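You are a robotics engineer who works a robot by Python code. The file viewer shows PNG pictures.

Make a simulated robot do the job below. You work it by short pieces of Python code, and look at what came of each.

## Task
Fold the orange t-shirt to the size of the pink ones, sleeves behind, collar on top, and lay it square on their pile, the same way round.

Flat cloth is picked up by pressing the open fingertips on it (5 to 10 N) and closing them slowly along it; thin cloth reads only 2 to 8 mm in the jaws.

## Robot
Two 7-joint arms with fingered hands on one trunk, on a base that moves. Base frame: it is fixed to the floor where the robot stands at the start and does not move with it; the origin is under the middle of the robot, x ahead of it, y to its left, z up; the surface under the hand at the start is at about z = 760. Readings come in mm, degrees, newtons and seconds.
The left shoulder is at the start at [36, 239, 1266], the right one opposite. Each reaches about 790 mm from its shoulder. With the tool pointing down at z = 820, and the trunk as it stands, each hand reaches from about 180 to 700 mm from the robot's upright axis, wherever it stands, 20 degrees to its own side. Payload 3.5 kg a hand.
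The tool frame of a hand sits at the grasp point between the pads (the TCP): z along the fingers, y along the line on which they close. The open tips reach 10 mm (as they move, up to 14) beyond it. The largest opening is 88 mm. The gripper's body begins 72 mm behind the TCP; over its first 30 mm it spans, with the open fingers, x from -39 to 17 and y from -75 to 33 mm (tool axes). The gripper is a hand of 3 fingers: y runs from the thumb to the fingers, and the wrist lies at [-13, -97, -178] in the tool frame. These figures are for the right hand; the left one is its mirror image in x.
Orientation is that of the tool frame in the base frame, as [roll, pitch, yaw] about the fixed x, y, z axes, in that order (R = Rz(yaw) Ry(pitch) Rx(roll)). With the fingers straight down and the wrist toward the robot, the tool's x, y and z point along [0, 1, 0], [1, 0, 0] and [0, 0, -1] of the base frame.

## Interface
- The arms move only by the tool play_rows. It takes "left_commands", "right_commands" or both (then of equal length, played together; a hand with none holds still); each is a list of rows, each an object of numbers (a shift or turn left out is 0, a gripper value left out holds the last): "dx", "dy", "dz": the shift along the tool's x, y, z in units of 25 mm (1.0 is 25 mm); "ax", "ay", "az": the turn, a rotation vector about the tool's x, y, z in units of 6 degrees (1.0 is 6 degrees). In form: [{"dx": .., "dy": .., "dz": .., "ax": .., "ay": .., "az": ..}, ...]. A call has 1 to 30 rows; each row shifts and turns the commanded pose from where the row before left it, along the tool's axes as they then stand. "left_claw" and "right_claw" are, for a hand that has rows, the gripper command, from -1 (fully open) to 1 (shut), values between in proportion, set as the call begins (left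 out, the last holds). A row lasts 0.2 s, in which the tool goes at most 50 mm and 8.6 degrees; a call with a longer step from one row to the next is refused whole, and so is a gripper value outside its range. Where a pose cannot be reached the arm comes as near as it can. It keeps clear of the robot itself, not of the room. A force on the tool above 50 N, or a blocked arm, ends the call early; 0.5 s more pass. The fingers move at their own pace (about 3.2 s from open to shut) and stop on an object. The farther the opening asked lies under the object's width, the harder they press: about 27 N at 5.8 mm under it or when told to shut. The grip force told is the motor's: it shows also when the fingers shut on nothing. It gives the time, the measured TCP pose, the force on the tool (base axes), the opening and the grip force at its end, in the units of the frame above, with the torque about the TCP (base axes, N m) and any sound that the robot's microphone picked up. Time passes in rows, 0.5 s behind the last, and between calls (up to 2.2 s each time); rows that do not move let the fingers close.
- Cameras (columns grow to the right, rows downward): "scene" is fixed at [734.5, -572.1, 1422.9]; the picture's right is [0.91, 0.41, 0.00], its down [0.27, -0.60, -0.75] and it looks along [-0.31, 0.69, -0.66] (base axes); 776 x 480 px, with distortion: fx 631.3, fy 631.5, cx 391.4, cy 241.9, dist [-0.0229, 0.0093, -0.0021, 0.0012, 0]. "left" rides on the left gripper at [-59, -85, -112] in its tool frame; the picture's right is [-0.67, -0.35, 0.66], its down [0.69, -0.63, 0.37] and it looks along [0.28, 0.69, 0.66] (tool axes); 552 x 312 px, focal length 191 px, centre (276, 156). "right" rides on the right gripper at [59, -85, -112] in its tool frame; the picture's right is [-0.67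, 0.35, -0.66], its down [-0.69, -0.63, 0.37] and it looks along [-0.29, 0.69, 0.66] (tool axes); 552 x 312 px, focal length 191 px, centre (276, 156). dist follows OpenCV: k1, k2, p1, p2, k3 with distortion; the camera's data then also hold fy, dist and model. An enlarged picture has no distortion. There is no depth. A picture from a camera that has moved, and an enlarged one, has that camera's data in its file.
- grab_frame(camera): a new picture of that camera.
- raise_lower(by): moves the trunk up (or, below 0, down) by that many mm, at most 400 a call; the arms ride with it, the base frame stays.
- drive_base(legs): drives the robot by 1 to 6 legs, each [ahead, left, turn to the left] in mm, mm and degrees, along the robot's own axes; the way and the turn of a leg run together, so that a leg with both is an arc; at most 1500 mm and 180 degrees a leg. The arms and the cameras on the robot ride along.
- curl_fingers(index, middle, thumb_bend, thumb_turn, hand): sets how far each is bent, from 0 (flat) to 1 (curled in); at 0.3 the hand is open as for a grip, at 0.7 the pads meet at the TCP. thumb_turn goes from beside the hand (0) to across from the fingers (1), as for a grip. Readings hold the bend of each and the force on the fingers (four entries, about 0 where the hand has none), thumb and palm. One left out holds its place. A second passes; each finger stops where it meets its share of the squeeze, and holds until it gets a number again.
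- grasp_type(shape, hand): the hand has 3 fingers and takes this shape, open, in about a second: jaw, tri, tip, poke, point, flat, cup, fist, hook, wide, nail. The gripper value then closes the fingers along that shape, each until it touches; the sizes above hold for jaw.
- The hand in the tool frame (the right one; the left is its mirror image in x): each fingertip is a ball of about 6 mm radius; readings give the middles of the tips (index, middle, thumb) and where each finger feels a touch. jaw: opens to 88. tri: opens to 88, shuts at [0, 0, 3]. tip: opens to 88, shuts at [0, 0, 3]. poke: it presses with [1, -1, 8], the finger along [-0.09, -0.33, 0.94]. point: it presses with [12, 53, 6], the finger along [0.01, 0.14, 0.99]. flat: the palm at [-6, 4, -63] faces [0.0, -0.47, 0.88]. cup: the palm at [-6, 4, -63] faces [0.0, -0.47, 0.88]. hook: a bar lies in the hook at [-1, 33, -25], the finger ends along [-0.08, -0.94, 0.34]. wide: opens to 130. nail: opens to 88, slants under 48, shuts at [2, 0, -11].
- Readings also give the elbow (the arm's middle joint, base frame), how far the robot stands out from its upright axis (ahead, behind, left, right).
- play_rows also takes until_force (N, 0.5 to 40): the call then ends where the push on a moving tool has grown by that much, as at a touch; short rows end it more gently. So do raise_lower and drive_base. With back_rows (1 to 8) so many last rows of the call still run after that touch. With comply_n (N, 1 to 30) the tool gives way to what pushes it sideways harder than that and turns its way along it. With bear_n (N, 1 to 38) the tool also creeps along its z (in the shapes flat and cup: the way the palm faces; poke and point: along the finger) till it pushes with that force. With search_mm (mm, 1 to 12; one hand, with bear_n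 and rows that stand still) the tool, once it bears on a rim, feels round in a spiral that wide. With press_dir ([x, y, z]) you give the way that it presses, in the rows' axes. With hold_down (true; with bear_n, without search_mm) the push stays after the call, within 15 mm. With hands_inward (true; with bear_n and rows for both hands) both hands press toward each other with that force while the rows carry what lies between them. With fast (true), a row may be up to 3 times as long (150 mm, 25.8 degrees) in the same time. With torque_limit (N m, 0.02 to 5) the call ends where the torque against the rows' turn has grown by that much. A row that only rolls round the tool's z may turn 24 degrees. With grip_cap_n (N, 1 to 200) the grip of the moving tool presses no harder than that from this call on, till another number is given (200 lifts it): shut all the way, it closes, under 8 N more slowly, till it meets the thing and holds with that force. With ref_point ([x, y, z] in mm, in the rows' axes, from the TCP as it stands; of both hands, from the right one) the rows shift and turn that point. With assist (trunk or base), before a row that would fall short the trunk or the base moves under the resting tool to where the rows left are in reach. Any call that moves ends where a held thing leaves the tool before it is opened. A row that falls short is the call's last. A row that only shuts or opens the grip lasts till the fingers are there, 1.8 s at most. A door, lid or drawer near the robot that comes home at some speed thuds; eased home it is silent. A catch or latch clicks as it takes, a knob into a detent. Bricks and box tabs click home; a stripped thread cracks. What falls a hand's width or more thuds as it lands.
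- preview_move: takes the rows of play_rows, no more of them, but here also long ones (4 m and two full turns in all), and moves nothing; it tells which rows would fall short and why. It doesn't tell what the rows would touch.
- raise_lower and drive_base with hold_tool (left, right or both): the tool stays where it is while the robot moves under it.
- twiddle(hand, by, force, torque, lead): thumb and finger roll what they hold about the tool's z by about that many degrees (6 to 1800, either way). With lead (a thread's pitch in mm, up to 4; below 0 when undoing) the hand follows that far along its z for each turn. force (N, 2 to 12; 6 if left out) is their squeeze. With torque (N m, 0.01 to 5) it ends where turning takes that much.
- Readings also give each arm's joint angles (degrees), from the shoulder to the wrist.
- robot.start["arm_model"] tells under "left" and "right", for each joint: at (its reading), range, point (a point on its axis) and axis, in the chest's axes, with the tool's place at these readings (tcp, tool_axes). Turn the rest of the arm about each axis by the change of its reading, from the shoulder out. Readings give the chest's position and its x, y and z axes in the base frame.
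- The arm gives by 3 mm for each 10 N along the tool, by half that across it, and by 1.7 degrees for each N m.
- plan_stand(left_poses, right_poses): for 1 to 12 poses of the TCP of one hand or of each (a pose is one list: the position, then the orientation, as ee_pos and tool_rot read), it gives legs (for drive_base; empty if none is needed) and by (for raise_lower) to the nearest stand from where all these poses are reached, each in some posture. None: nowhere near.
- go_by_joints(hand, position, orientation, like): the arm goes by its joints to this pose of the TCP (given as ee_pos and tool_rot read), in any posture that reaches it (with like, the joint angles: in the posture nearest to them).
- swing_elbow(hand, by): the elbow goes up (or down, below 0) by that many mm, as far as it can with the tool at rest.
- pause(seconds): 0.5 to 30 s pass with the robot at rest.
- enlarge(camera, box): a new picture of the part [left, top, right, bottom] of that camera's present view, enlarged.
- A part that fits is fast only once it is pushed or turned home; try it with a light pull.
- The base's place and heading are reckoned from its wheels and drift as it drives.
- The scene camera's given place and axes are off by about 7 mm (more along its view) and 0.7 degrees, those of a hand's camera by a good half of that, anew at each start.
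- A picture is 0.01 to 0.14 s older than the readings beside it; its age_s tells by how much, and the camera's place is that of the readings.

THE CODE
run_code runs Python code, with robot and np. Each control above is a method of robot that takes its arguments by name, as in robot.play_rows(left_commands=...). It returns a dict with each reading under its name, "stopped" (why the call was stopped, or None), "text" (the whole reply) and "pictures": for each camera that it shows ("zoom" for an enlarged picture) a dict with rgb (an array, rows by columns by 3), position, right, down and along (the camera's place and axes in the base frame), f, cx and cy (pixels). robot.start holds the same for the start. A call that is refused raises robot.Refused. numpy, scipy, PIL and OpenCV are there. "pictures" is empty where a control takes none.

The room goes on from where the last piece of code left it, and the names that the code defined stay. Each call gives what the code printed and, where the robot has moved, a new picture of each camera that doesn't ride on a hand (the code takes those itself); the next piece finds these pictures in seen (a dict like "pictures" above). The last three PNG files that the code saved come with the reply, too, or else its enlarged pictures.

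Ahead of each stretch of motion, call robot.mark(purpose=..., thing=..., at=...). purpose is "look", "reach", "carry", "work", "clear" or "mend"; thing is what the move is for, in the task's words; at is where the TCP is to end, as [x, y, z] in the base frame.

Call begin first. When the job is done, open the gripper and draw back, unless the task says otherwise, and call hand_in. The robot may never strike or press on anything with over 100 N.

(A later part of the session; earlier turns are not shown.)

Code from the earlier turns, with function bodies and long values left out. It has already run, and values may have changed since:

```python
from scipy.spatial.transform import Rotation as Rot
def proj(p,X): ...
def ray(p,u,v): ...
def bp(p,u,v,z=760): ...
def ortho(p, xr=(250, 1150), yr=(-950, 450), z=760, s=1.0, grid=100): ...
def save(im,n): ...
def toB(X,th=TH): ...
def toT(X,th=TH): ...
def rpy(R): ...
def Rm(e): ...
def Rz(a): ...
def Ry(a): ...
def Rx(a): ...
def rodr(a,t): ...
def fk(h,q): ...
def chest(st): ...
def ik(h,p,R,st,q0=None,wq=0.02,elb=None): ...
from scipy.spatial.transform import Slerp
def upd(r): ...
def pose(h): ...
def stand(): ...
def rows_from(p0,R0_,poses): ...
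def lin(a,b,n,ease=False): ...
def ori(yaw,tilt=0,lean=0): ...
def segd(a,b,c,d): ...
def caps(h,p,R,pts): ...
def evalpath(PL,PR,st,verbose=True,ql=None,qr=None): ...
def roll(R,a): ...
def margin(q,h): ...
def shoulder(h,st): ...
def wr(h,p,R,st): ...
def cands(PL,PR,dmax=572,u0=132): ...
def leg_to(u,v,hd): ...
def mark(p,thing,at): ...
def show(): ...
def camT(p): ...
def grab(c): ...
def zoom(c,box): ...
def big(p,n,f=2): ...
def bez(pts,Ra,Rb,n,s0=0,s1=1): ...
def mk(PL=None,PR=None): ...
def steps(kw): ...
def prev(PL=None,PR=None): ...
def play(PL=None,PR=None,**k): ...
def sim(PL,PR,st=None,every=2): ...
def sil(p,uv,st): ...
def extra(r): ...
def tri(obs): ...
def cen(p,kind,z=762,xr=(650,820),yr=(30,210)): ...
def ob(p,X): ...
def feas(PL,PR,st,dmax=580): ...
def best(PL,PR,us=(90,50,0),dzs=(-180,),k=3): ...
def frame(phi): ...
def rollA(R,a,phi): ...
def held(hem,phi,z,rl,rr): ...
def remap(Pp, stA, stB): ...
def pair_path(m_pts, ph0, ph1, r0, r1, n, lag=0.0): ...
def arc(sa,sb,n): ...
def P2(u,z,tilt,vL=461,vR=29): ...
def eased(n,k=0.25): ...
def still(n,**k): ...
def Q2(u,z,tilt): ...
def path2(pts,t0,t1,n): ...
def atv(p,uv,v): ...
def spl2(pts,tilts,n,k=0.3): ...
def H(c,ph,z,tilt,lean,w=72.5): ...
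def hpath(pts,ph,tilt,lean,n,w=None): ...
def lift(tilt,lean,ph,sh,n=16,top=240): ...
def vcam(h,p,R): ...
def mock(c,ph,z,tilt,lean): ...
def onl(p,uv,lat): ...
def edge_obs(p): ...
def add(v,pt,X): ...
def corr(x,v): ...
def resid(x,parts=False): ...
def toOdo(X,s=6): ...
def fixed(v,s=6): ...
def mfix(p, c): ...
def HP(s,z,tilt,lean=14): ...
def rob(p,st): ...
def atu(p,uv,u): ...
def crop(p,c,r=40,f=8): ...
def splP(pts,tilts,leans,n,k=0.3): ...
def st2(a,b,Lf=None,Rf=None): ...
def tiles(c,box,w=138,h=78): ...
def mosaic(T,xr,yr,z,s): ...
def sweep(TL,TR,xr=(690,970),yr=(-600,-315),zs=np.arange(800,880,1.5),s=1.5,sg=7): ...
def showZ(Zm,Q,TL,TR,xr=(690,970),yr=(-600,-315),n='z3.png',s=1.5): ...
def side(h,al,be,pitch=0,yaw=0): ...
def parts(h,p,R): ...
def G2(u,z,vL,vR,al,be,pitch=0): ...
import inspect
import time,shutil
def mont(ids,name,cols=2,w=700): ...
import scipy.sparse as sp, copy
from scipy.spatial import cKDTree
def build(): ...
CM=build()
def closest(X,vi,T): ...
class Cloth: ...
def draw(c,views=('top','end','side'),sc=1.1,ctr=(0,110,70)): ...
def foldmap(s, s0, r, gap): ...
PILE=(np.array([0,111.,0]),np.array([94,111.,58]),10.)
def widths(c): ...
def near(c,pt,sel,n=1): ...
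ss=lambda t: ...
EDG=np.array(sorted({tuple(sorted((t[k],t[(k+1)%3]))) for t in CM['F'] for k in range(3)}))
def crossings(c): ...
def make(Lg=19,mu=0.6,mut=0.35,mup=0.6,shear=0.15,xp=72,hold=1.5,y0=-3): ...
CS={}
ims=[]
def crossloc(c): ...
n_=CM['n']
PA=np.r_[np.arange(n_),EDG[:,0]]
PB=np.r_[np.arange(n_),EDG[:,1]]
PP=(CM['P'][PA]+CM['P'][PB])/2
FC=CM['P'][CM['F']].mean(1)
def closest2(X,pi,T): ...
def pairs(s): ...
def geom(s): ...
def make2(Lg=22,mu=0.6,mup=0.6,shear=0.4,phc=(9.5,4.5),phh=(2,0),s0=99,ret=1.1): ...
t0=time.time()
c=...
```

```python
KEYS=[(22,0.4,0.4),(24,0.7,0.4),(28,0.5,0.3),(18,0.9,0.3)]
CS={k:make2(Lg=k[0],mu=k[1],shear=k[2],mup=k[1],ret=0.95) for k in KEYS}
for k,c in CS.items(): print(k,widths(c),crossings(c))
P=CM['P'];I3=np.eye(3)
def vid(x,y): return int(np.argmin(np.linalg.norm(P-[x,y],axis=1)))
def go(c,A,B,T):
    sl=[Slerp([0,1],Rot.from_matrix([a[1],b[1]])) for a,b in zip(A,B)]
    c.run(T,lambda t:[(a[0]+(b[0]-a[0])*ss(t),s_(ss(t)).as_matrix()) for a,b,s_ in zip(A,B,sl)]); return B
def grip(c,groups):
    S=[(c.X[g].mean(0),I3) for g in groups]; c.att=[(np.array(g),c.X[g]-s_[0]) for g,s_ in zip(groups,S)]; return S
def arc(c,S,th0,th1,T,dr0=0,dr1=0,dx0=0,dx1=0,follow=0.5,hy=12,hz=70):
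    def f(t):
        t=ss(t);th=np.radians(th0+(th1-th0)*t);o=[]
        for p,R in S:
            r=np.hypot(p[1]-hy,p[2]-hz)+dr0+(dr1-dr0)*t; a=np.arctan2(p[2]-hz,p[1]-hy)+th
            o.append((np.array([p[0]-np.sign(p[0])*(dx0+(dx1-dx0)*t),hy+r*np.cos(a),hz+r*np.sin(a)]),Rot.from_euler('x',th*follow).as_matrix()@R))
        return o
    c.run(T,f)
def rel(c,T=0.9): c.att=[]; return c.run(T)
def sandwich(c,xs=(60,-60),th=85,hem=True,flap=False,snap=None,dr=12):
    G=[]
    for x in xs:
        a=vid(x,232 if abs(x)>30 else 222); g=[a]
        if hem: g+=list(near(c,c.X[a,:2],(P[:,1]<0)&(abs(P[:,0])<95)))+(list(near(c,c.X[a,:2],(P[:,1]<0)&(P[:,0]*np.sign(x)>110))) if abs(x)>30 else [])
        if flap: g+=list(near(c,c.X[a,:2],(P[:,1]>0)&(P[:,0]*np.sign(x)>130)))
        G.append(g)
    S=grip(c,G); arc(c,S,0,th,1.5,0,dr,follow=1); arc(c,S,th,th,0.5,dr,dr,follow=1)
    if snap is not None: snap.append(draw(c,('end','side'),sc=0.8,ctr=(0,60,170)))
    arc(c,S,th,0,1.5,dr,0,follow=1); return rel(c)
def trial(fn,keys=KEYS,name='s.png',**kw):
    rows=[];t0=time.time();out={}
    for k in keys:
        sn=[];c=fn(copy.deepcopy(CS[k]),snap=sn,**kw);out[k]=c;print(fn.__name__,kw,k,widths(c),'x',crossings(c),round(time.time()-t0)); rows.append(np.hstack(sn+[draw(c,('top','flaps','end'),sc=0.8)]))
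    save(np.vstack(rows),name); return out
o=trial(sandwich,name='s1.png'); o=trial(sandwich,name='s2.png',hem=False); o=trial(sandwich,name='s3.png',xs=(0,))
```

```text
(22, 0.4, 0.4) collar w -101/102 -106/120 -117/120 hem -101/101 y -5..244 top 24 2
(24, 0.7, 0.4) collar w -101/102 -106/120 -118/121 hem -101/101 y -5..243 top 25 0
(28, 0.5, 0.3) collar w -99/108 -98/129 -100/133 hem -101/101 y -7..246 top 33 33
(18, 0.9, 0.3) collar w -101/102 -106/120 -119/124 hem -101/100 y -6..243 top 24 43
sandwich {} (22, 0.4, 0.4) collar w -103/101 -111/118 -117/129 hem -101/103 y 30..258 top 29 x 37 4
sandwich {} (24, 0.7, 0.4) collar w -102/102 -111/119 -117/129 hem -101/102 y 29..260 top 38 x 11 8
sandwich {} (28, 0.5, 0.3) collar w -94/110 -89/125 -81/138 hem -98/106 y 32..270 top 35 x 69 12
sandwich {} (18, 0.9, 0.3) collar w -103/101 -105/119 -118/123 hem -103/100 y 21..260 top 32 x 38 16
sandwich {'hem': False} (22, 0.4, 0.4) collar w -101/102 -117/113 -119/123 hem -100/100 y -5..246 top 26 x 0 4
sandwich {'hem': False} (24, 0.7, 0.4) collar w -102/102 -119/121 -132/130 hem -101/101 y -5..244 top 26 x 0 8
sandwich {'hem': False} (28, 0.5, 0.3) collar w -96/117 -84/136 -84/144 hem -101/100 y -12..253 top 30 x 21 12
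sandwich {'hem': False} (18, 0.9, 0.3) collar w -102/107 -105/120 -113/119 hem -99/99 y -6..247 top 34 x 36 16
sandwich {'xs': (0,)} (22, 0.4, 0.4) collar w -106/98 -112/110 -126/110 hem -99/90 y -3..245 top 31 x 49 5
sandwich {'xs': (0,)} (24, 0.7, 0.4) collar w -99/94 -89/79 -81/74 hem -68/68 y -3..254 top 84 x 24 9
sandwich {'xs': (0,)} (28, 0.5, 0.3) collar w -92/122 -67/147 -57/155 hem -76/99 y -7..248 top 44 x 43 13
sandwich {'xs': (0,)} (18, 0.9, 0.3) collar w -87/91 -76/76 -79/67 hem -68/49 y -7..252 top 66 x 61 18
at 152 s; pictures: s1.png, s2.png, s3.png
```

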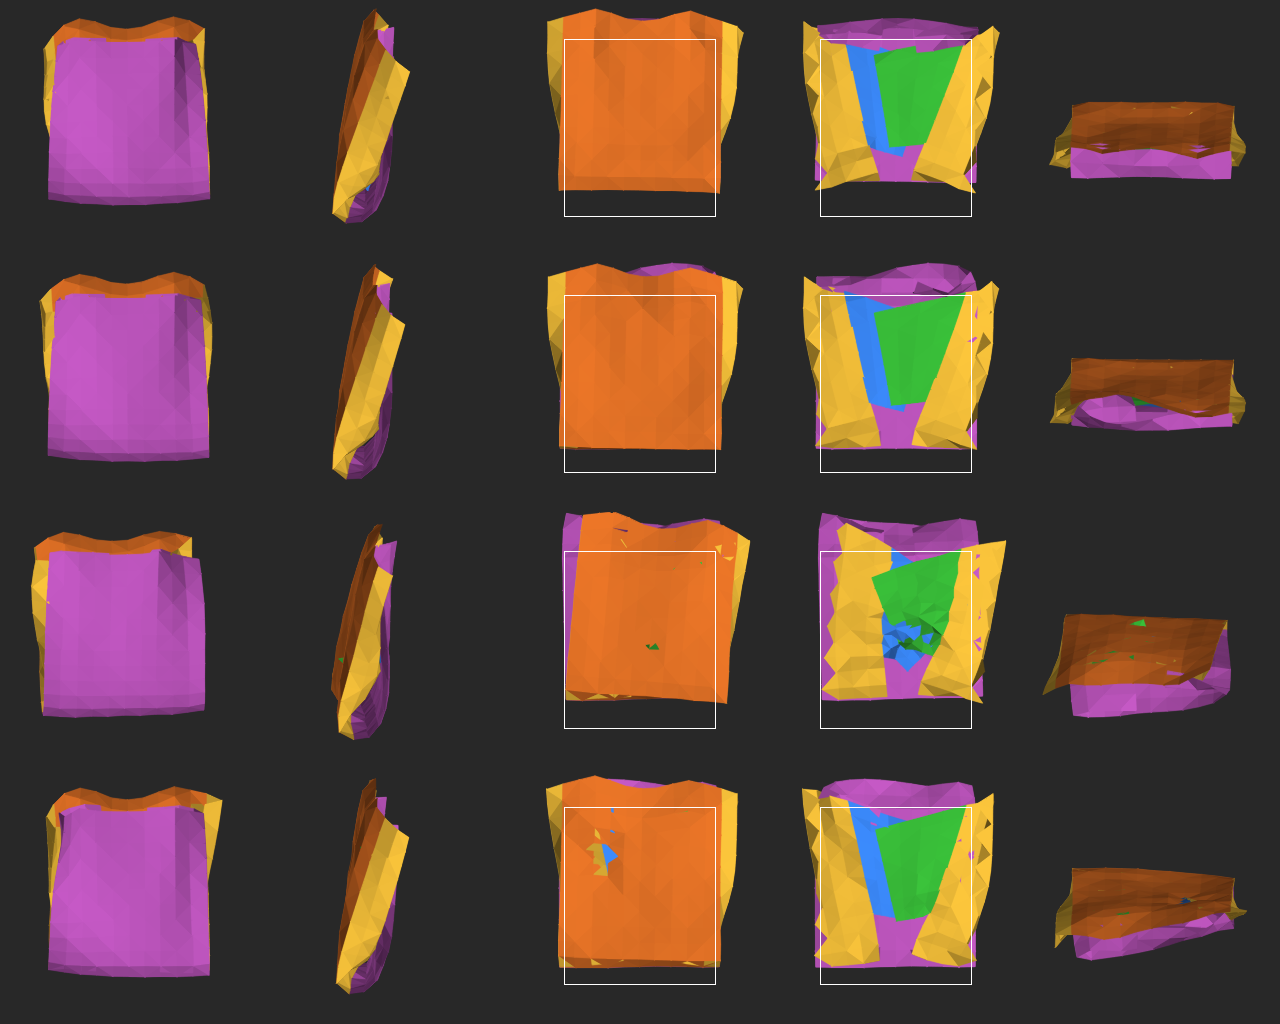

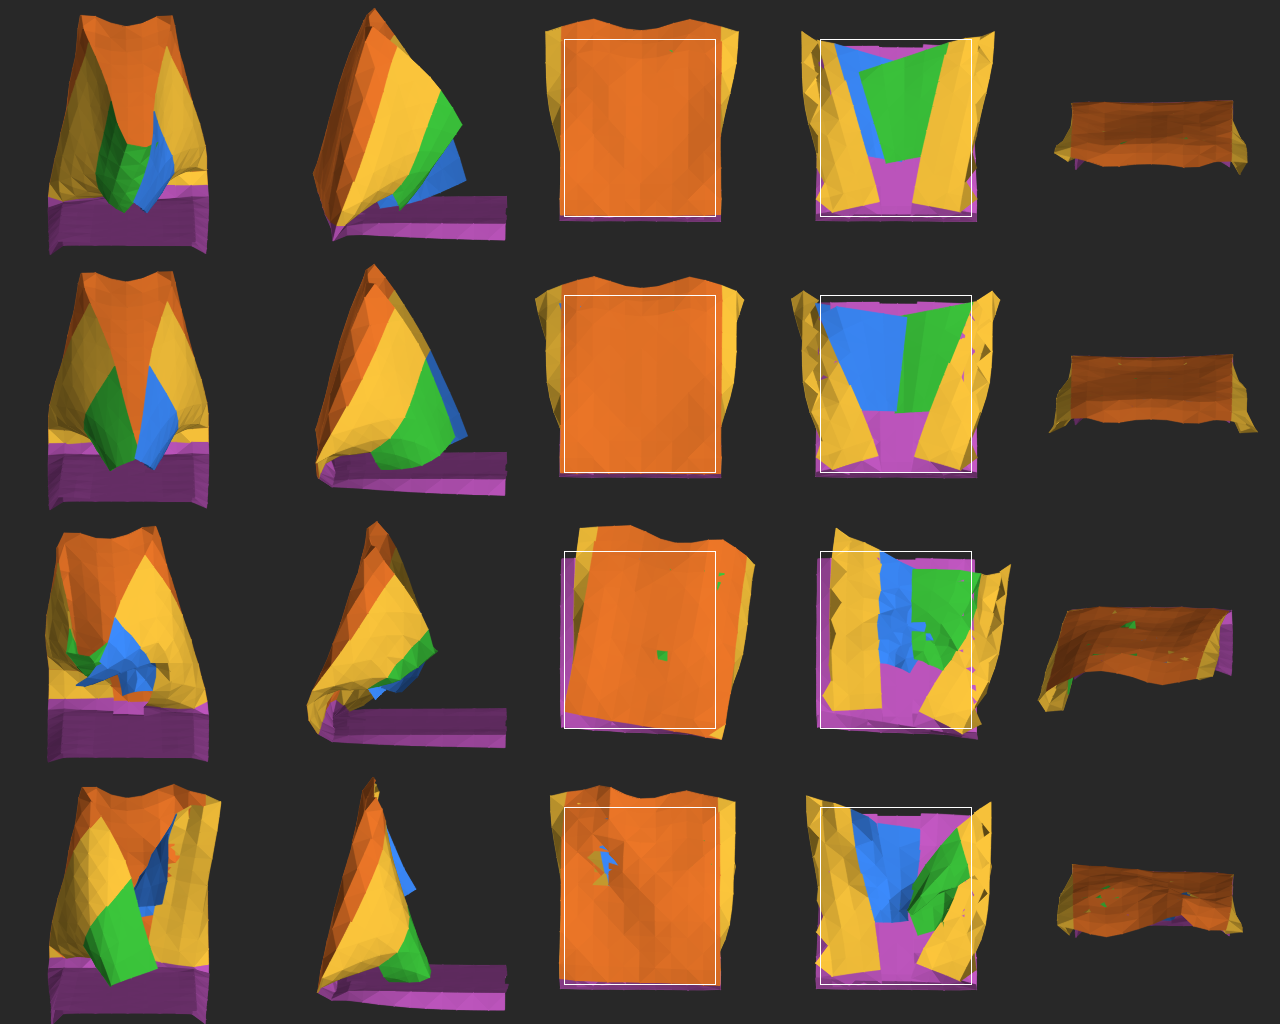

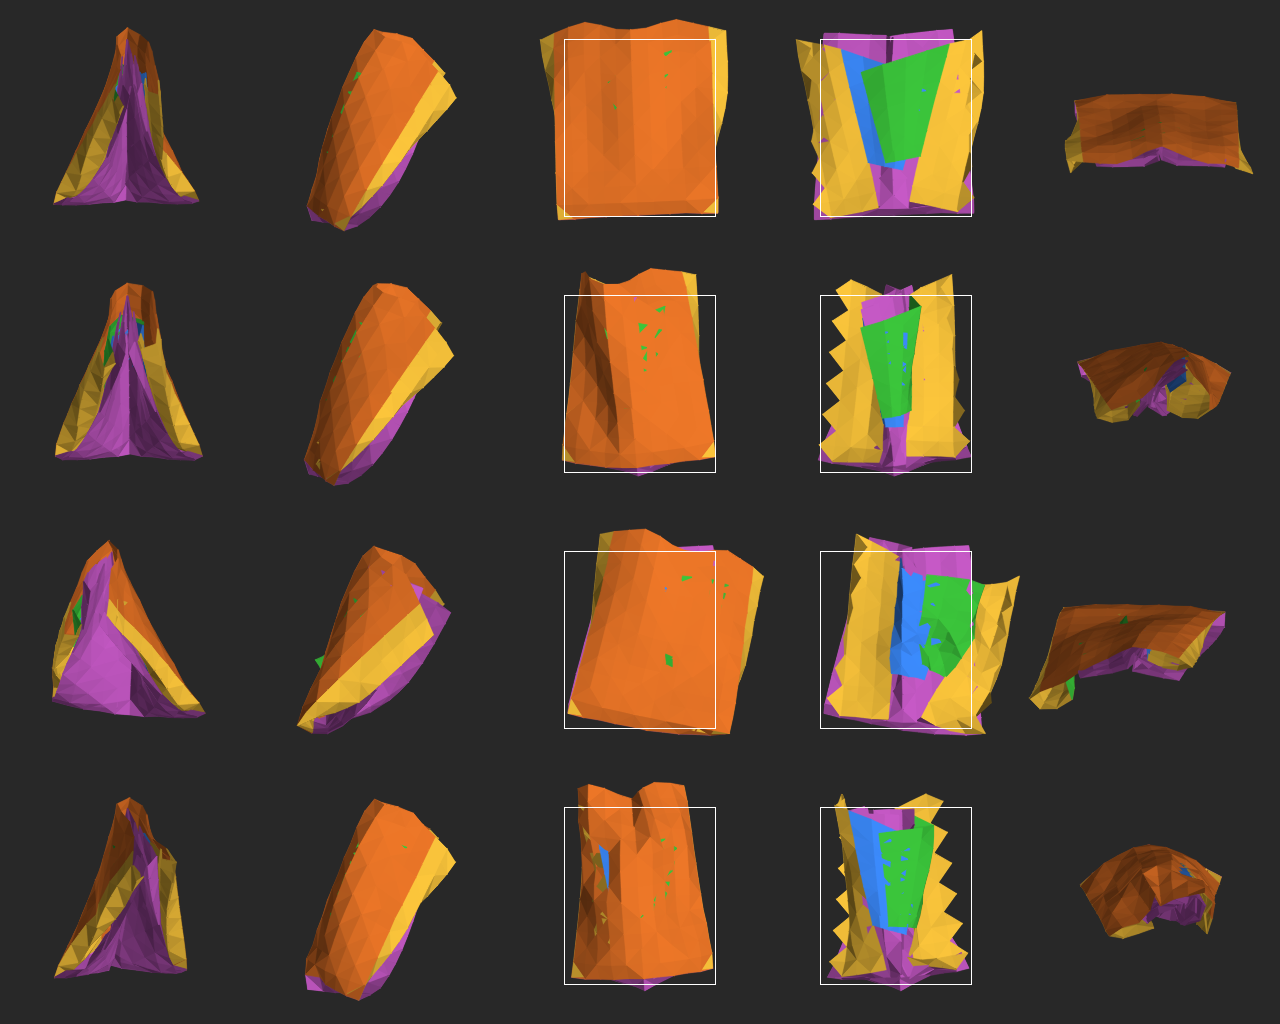

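```python
base=copy.deepcopy(CS[(24,0.7,0.4)])
def variant(Lg,mu,shear,mup=None):
    c=copy.deepcopy(base);c.Lg=Lg;c.mu=mu;c.shear=shear;c.mup=mup or mu; return c.run(0.6)
KEYS=[(22,0.35,0.4),(24,0.7,0.4),(30,0.55,0.3),(18,0.9,0.3)]
CS={k:variant(*k) for k in KEYS}
for k,c in CS.items(): print(k,widths(c),crossings(c))
def lipgroups(c,y=200,depth=18):
    G=[]
    for sg in(1,-1):
        j=min(range(25),key=lambda j:abs(P[CM['idx'][15,j],1]-y)); row=[CM['idx'][i,j] for i in(range(9,23) if sg>0 else range(9,-5,-1)) if (i,j) in CM['idx']]
        X=c.X[row]; out=X[:,0]*sg-0.6*(X[:,2]-X[0,2]).clip(None,0); a=int(np.argmax(out[:9])); d=max(1,int(round(depth/20)))
        G.append([row[a-d],row[a+d]])
    return G
def tuck(c,y=200,lift=30,d=(45,40),back=0,al=45,depth=18,snap=None,zend=8):
    G=lipgroups(c,y,depth); S=grip(c,G); c.att=[(np.array(g),np.array([[0,0,2.8],[0,0,-2.8]])) for g in G]
    def W(dx,z,a): 
        o=[]
        for (p,_),sg,dd in zip(S,(1,-1),dx):
            r=np.linalg.norm(p-[sg*95,10,70]); x=p[0]-sg*dd; o.append((np.array([x,10+np.sqrt(r*r-(x-sg*95)**2-(z+12)**2),82+z]),Ry(-sg*a)))
        return o
    d=np.array(d,float)
    A=go(c,S,W([2,2],8,al),0.5); A=go(c,A,W(d+back,lift,al),1.2)
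    if snap is not None: snap.append(draw(c,('end',),sc=0.8))
    A=go(c,A,W(d,zend,al),0.8)
    if snap is not None: snap.append(draw(c,('end','flaps'),sc=0.8))
    return rel(c)
o=trial(tuck,KEYS,name='s1.png',lift=15); o=trial(tuck,KEYS,name='s2.png',lift=70,back=20); o=trial(tuck,KEYS,name='s3.png',lift=130,back=20)
```

```text
code84:71: RuntimeWarning: invalid value encountered in multiply
  A=-(CM['GT']@(u*f[:,None]))-Qb@(X+0.004*V)-3*V; A[:,2]-=wg
Traceback (most recent call last):
  File "code92", line 6, in <module>
    CS={k:variant(*k) for k in KEYS}
          ~~~~~~~^^^^
  File "code92", line 4, in variant
    c=copy.deepcopy(base);c.Lg=Lg;c.mu=mu;c.shear=shear;c.mup=mup or mu; return c.run(0.6)
                                                                                ~~~~~^^^^^
  File "code84", line 68, in run
    if it%12==0: s.pairs()
                 ~~~~~~~^^
  File "code90", line 6, in pairs
    X=s.X;F=CM['F'];C=X[F].mean(1); Xp=(X[PA]+X[PB])/2; m=cKDTree(Xp).sparse_distance_matrix(cKDTree(C),17,output_type='ndarray'); vi=m['i'];fi=m['j']
                                                          ~~~~~~~^^^^
ValueError: data must be finite, check for nan or inf values
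at 152 s; pictures: none, as the robot has not moved
```

```python
import textwrap
RUNSRC=textwrap.dedent(inspect.getsource(Cloth.run)).replace('X+0.004*V','X+0.0012*min(1,(24/s.Lg)**3)*V')
exec(RUNSRC); Cloth.run=run
KEYS=[(22,0.35,0.4),(24,0.7,0.4),(29,0.55,0.3),(18,0.9,0.3)]
def variant(Lg,mu,shear,mup=None):
    c=copy.deepcopy(base);c.Lg=Lg;c.mu=mu;c.shear=shear;c.mup=mup or mu; return c.run(0.6)
CS={k:variant(*k) for k in KEYS}
for k,c in CS.items(): print(k,widths(c),crossings(c))
def lipgroups(c,y=200,depth=18):
    G=[]
    for sg in(1,-1):
        j=min(range(25),key=lambda j:abs(P[CM['idx'][15,j],1]-y)); row=[CM['idx'][i,j] for i in(range(9,23) if sg>0 else range(9,-5,-1)) if (i,j) in CM['idx']]
        X=c.X[row]; out=X[:,0]*sg-0.6*(X[:,2]-X[0,2]).clip(None,0); a=int(np.argmax(out[:9])); d=max(1,int(round(depth/20)))
        G.append([row[a-d],row[a+d]])
    return G
def tuck(c,y=200,lift=30,d=(45,40),back=0,al=45,depth=18,snap=None,zend=8):
    G=lipgroups(c,y,depth); S=grip(c,G); c.att=[(np.array(g),np.array([[0,0,2.8],[0,0,-2.8]])) for g in G]
    def W(dx,z,a): 
        o=[]
        for (p,_),sg,dd in zip(S,(1,-1),dx):
            r=np.linalg.norm(p-[sg*95,10,70]); x=p[0]-sg*dd; o.append((np.array([x,10+np.sqrt(r*r-(x-sg*95)**2-(z+12)**2),82+z]),Ry(-sg*a)))
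        return o
    d=np.array(d,float)
    A=go(c,S,W([2,2],8,al),0.5); A=go(c,A,W(d+back,lift,al),1.2)
    if snap is not None: snap.append(draw(c,('end',),sc=0.8))
    A=go(c,A,W(d,zend,al),0.8)
    if snap is not None: snap.append(draw(c,('end','flaps'),sc=0.8))
    return rel(c)
print([(P[g].round().tolist(),CS[KEYS[1]].X[g].round().tolist()) for g in lipgroups(CS[KEYS[1]])])
o=trial(tuck,KEYS,name='s1.png',lift=15); o=trial(tuck,KEYS,name='s2.png',lift=70,back=20); o=trial(tuck,KEYS,name='s3.png',lift=130,back=20)
```

```text
(22, 0.35, 0.4) collar w -101/102 -106/120 -117/121 hem -101/101 y -5..244 top 24 0
(24, 0.7, 0.4) collar w -101/102 -106/120 -118/122 hem -101/101 y -6..245 top 25 0
(29, 0.55, 0.3) collar w -101/101 -107/121 -118/126 hem -101/101 y -6..245 top 27 0
(18, 0.9, 0.3) collar w -101/102 -105/119 -116/120 hem -101/100 y -5..243 top 24 0
[([[120.0, 198.0], [160.0, 186.0]], [[119.0, 189.0, 60.0], [99.0, 183.0, 60.0]]), ([[-100.0, 203.0], [-140.0, 192.0]], [[-97.0, 197.0, 68.0], [-92.0, 187.0, 64.0]])]
tuck {'lift': 15} (22, 0.35, 0.4) collar w -101/104 -111/123 -113/132 hem -101/100 y -5..243 top 25 x 0 4
tuck {'lift': 15} (24, 0.7, 0.4) collar w -101/103 -109/122 -115/131 hem -101/101 y -6..246 top 25 x 18 8
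tuck {'lift': 15} (29, 0.55, 0.3) collar w -101/103 -109/123 -118/131 hem -101/101 y -6..246 top 28 x 0 12
tuck {'lift': 15} (18, 0.9, 0.3) collar w -101/104 -108/121 -114/123 hem -101/100 y -5..243 top 25 x 4 16
tuck {'lift': 70, 'back': 20} (22, 0.35, 0.4) collar w -100/104 -111/124 -113/132 hem -101/100 y -6..243 top 26 x 0 4
tuck {'lift': 70, 'back': 20} (24, 0.7, 0.4) collar w -100/103 -110/123 -116/137 hem -101/101 y -5..244 top 26 x 0 7
tuck {'lift': 70, 'back': 20} (29, 0.55, 0.3) collar w -100/104 -111/124 -115/134 hem -101/101 y -6..243 top 28 x 4 11
tuck {'lift': 70, 'back': 20} (18, 0.9, 0.3) collar w -101/104 -108/122 -114/125 hem -101/100 y -5..241 top 25 x 4 15
tuck {'lift': 130, 'back': 20} (22, 0.35, 0.4) collar w -101/115 -115/133 -128/139 hem -101/100 y -17..234 top 25 x 11 4
tuck {'lift': 130, 'back': 20} (24, 0.7, 0.4) collar w -107/114 -120/133 -131/141 hem -100/100 y -19..225 top 24 x 20 7
tuck {'lift': 130, 'back': 20} (29, 0.55, 0.3) collar w -109/116 -126/137 -135/142 hem -101/101 y -21..223 top 30 x 18 11
tuck {'lift': 130, 'back': 20} (18, 0.9, 0.3) collar w -100/104 -114/127 -117/131 hem -101/100 y -16..230 top 27 x 30 15
at 152 s; pictures: s1.png, s2.png, s3.png
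```

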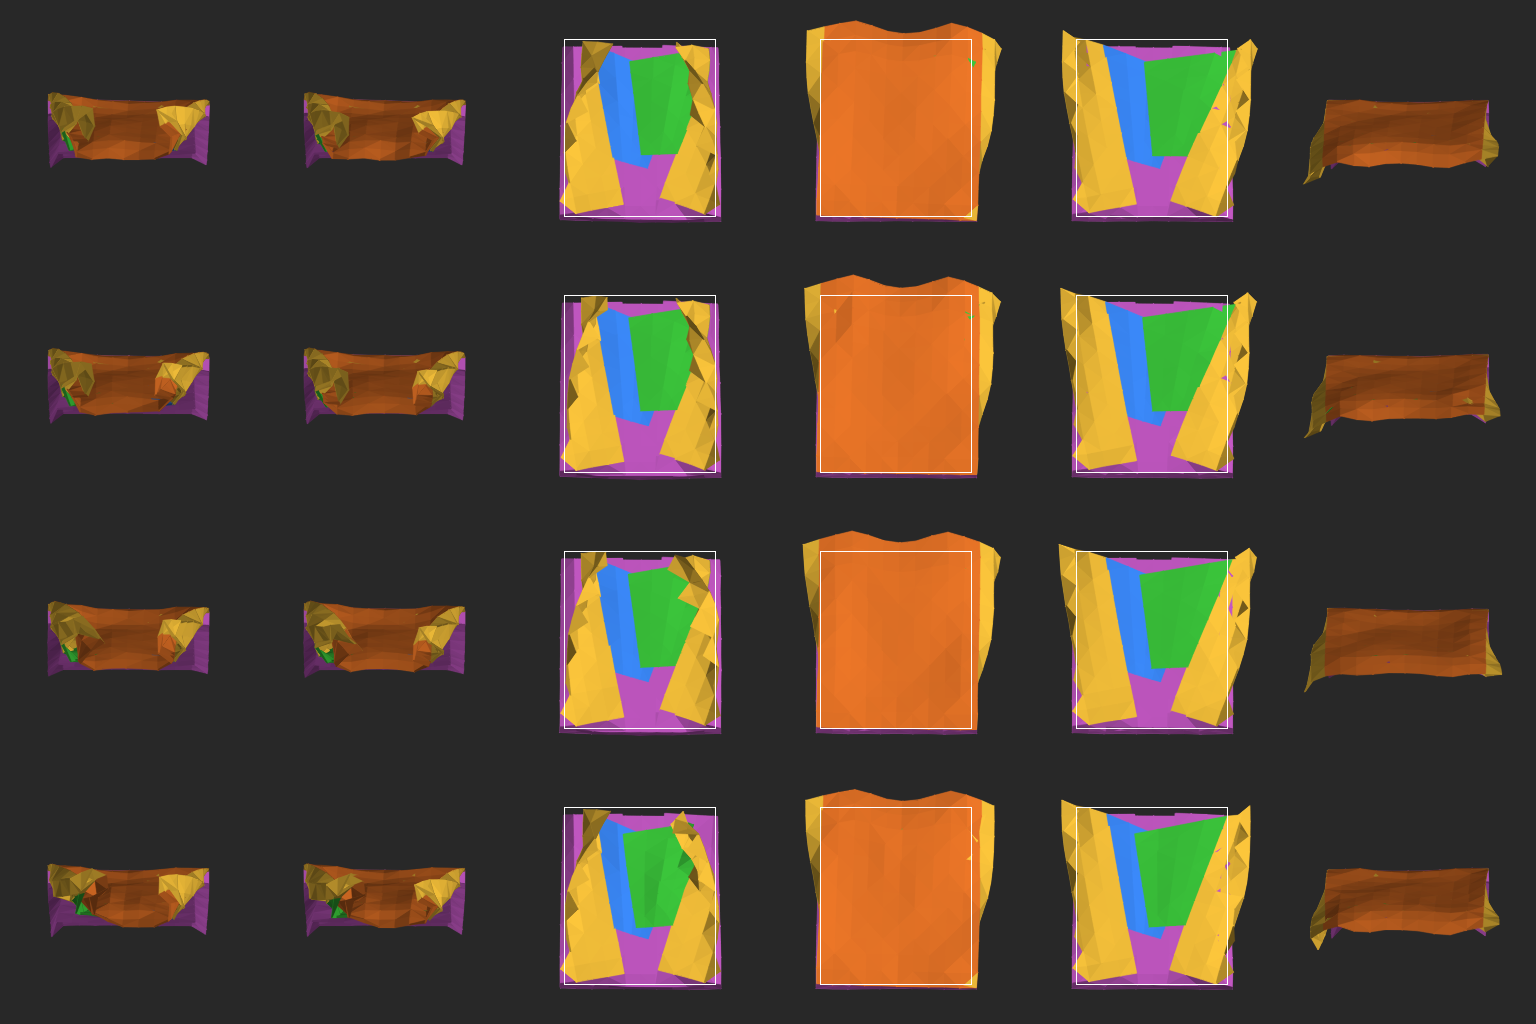

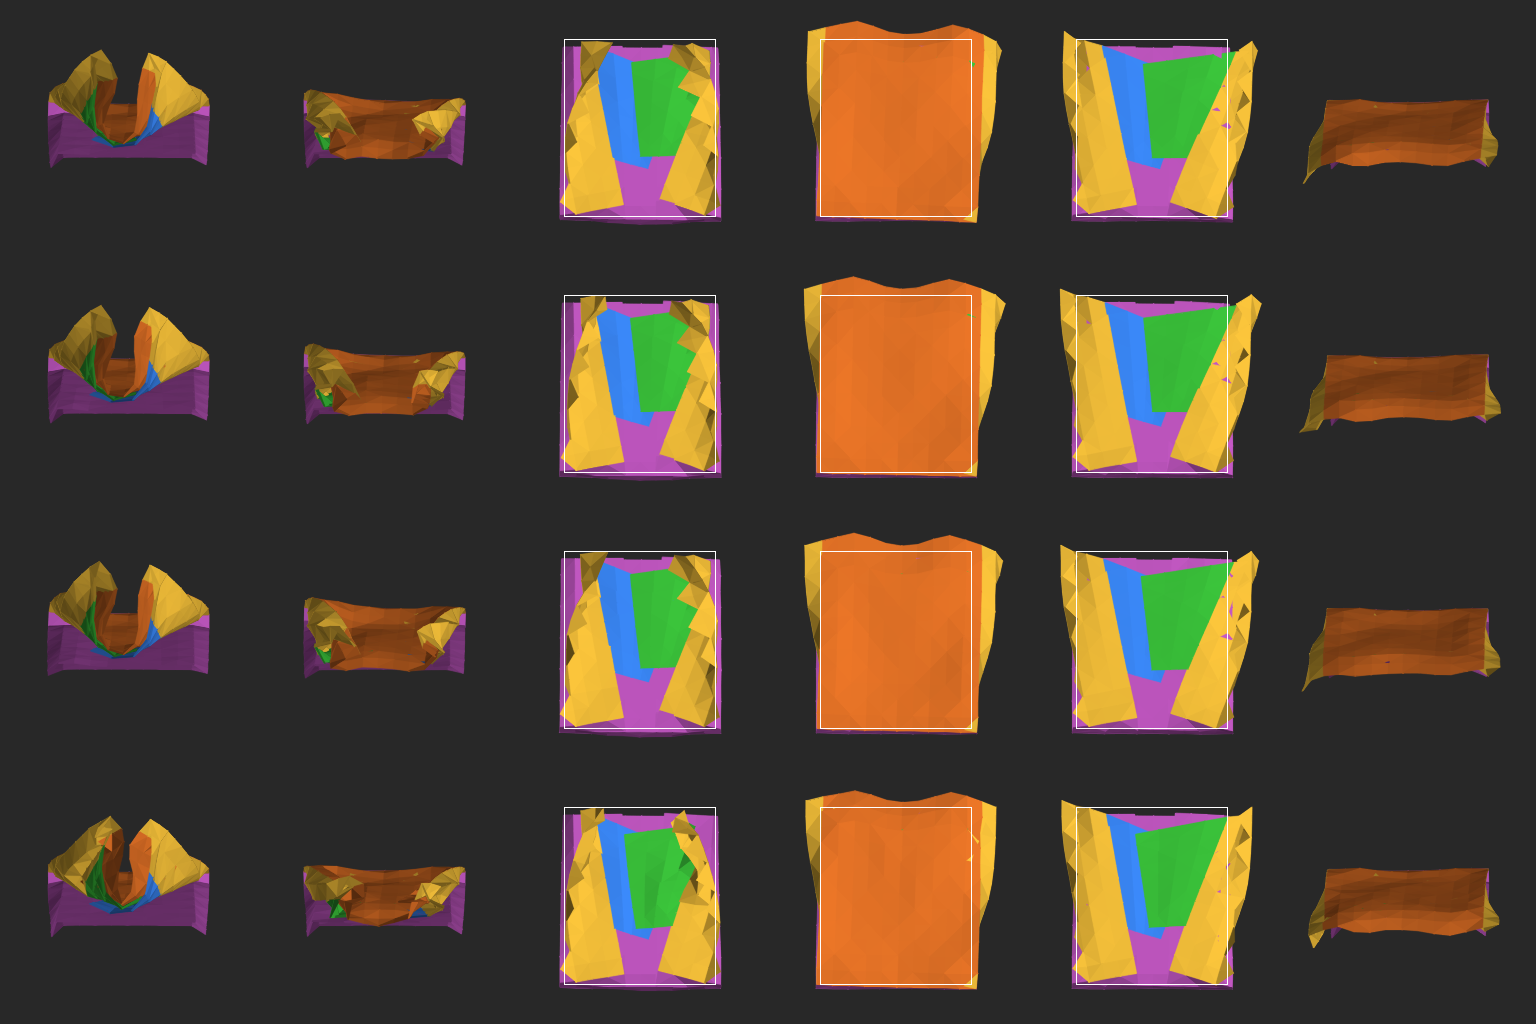

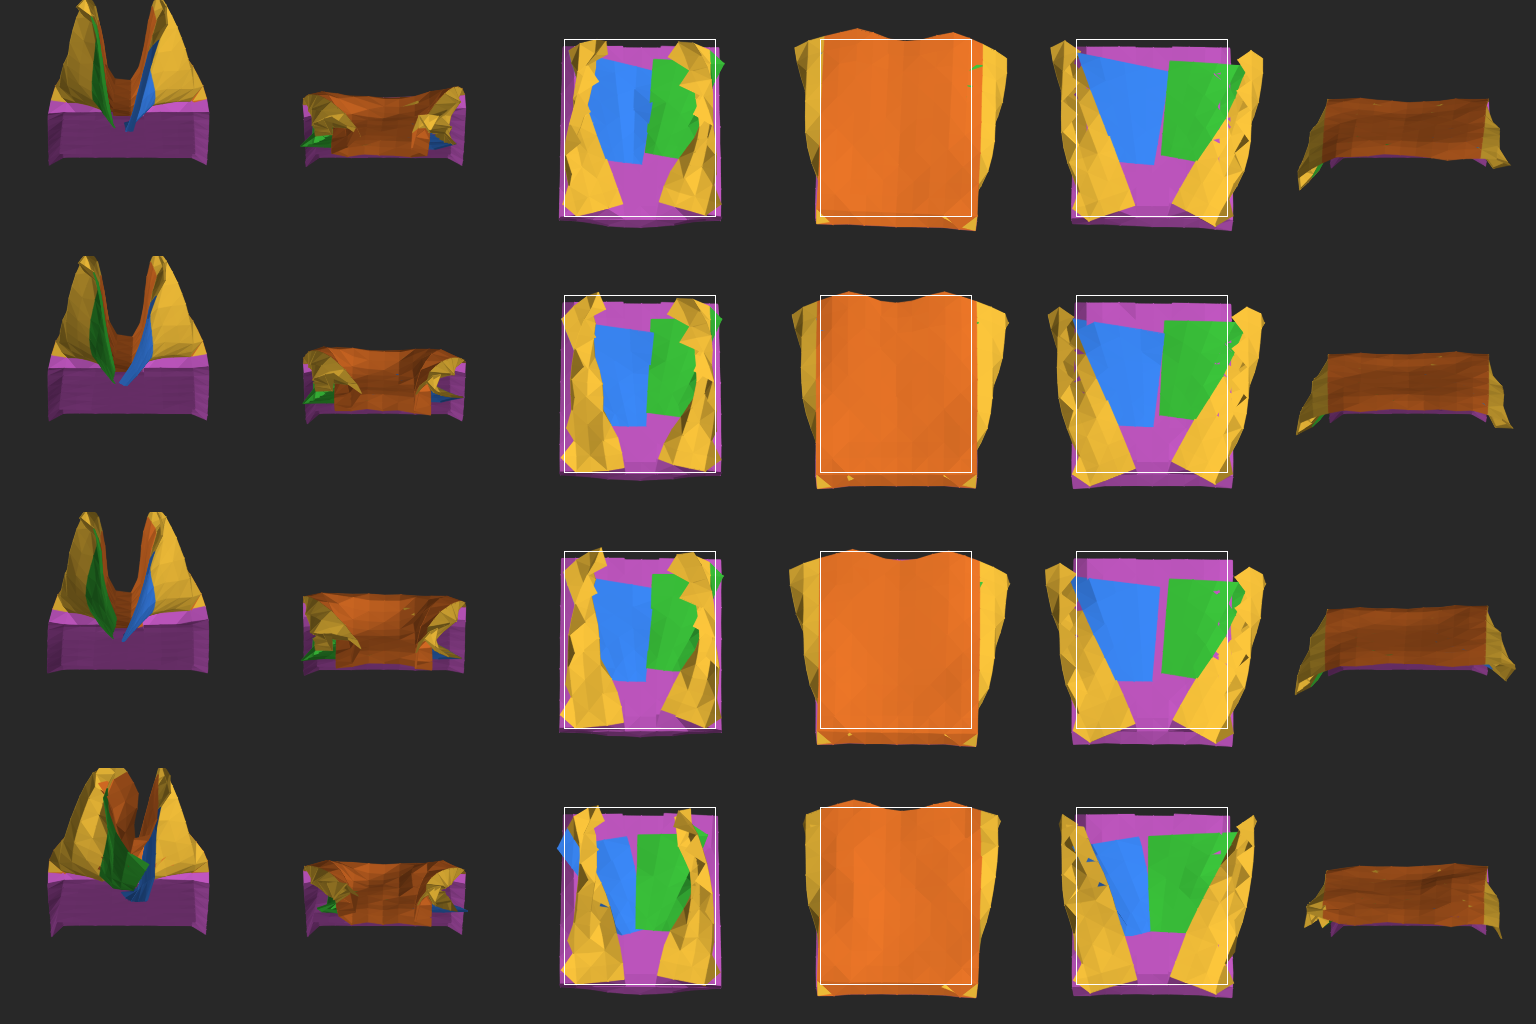

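```python
def repinch(c,sf=(60,60),st_=(140,120),y=200,th=0,al=45,al2=None,sq=0,snap=None,T=1.4,follow=0.5,zend=86):
    G=[]
    for sg,a,b in zip((1,-1),sf,st_):
        j=min(range(25),key=lambda j:abs(P[CM['idx'][15,j],1]-y)); G.append([CM['idx'][9+sg*a//20,j],CM['idx'][9+sg*b//20,j]])
    S=grip(c,[[i] for g in G for i in g]); E=[];S2=[]
    for g,sg in zip(G,(1,-1)):
        nrm=Ry(-sg*al)@np.array([0,0,1.]); p=c.X[g[0]]+[sg*2,0,6]; p[2]=zend; E+=[(p+nrm*3,I3),(p-nrm*3,I3)]; S2.append((p,Ry(-sg*al)))
    go(c,S,E,0.9); c.att=[(np.array(g),np.array([[0,0,3.],[0,0,-3]])) for g in G]
    if snap is not None: snap.append(draw(c,('end',),sc=0.8))
    if th:
        arc(c,S2,0,th,T,0,0,0,sq,follow=follow); arc(c,S2,th,th,0.3,0,0,sq,sq,follow=follow)
        if snap is not None: snap.append(draw(c,('end','side'),sc=0.8,ctr=(0,80,150)))
        arc(c,S2,th,0,T,0,0,sq,0,follow=follow)
    return rel(c)
o=trial(repinch,KEYS,name='s1.png',th=0); o=trial(repinch,KEYS,name='s2.png',th=35); o=trial(repinch,KEYS,name='s3.png',th=85,follow=1)
```

```text
repinch {'th': 0} (22, 0.35, 0.4) collar w -103/100 -105/114 -116/117 hem -100/102 y -6..250 top 26 x 8 2
repinch {'th': 0} (24, 0.7, 0.4) collar w -102/101 -106/119 -116/121 hem -101/101 y -6..248 top 25 x 0 4
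repinch {'th': 0} (29, 0.55, 0.3) collar w -102/101 -107/118 -117/121 hem -101/101 y -6..250 top 26 x 0 6
repinch {'th': 0} (18, 0.9, 0.3) collar w -102/102 -105/108 -117/109 hem -101/100 y -5..249 top 36 x 0 9
repinch {'th': 35} (22, 0.35, 0.4) collar w -102/101 -110/113 -124/118 hem -100/119 y -5..253 top 31 x 0 5
repinch {'th': 35} (24, 0.7, 0.4) collar w -101/101 -120/115 -126/116 hem -101/101 y -6..248 top 30 x 0 9
repinch {'th': 35} (29, 0.55, 0.3) collar w -102/100 -119/114 -125/117 hem -101/102 y -5..251 top 27 x 0 14
repinch {'th': 35} (18, 0.9, 0.3) collar w -101/102 -100/121 -116/131 hem -100/100 y -5..245 top 35 x 0 19
repinch {'th': 85, 'follow': 1} (22, 0.35, 0.4) collar w -101/103 -96/117 -103/126 hem -100/100 y -5..256 top 28 x 10 5
repinch {'th': 85, 'follow': 1} (24, 0.7, 0.4) collar w -101/102 -97/119 -112/121 hem -101/101 y -6..254 top 29 x 0 9
repinch {'th': 85, 'follow': 1} (29, 0.55, 0.3) collar w -100/103 -97/117 -105/126 hem -101/101 y -1..264 top 33 x 8 13
repinch {'th': 85, 'follow': 1} (18, 0.9, 0.3) collar w -101/102 -94/103 -106/105 hem -100/99 y -5..256 top 35 x 0 18
at 152 s; pictures: s1.png, s2.png, s3.png
```

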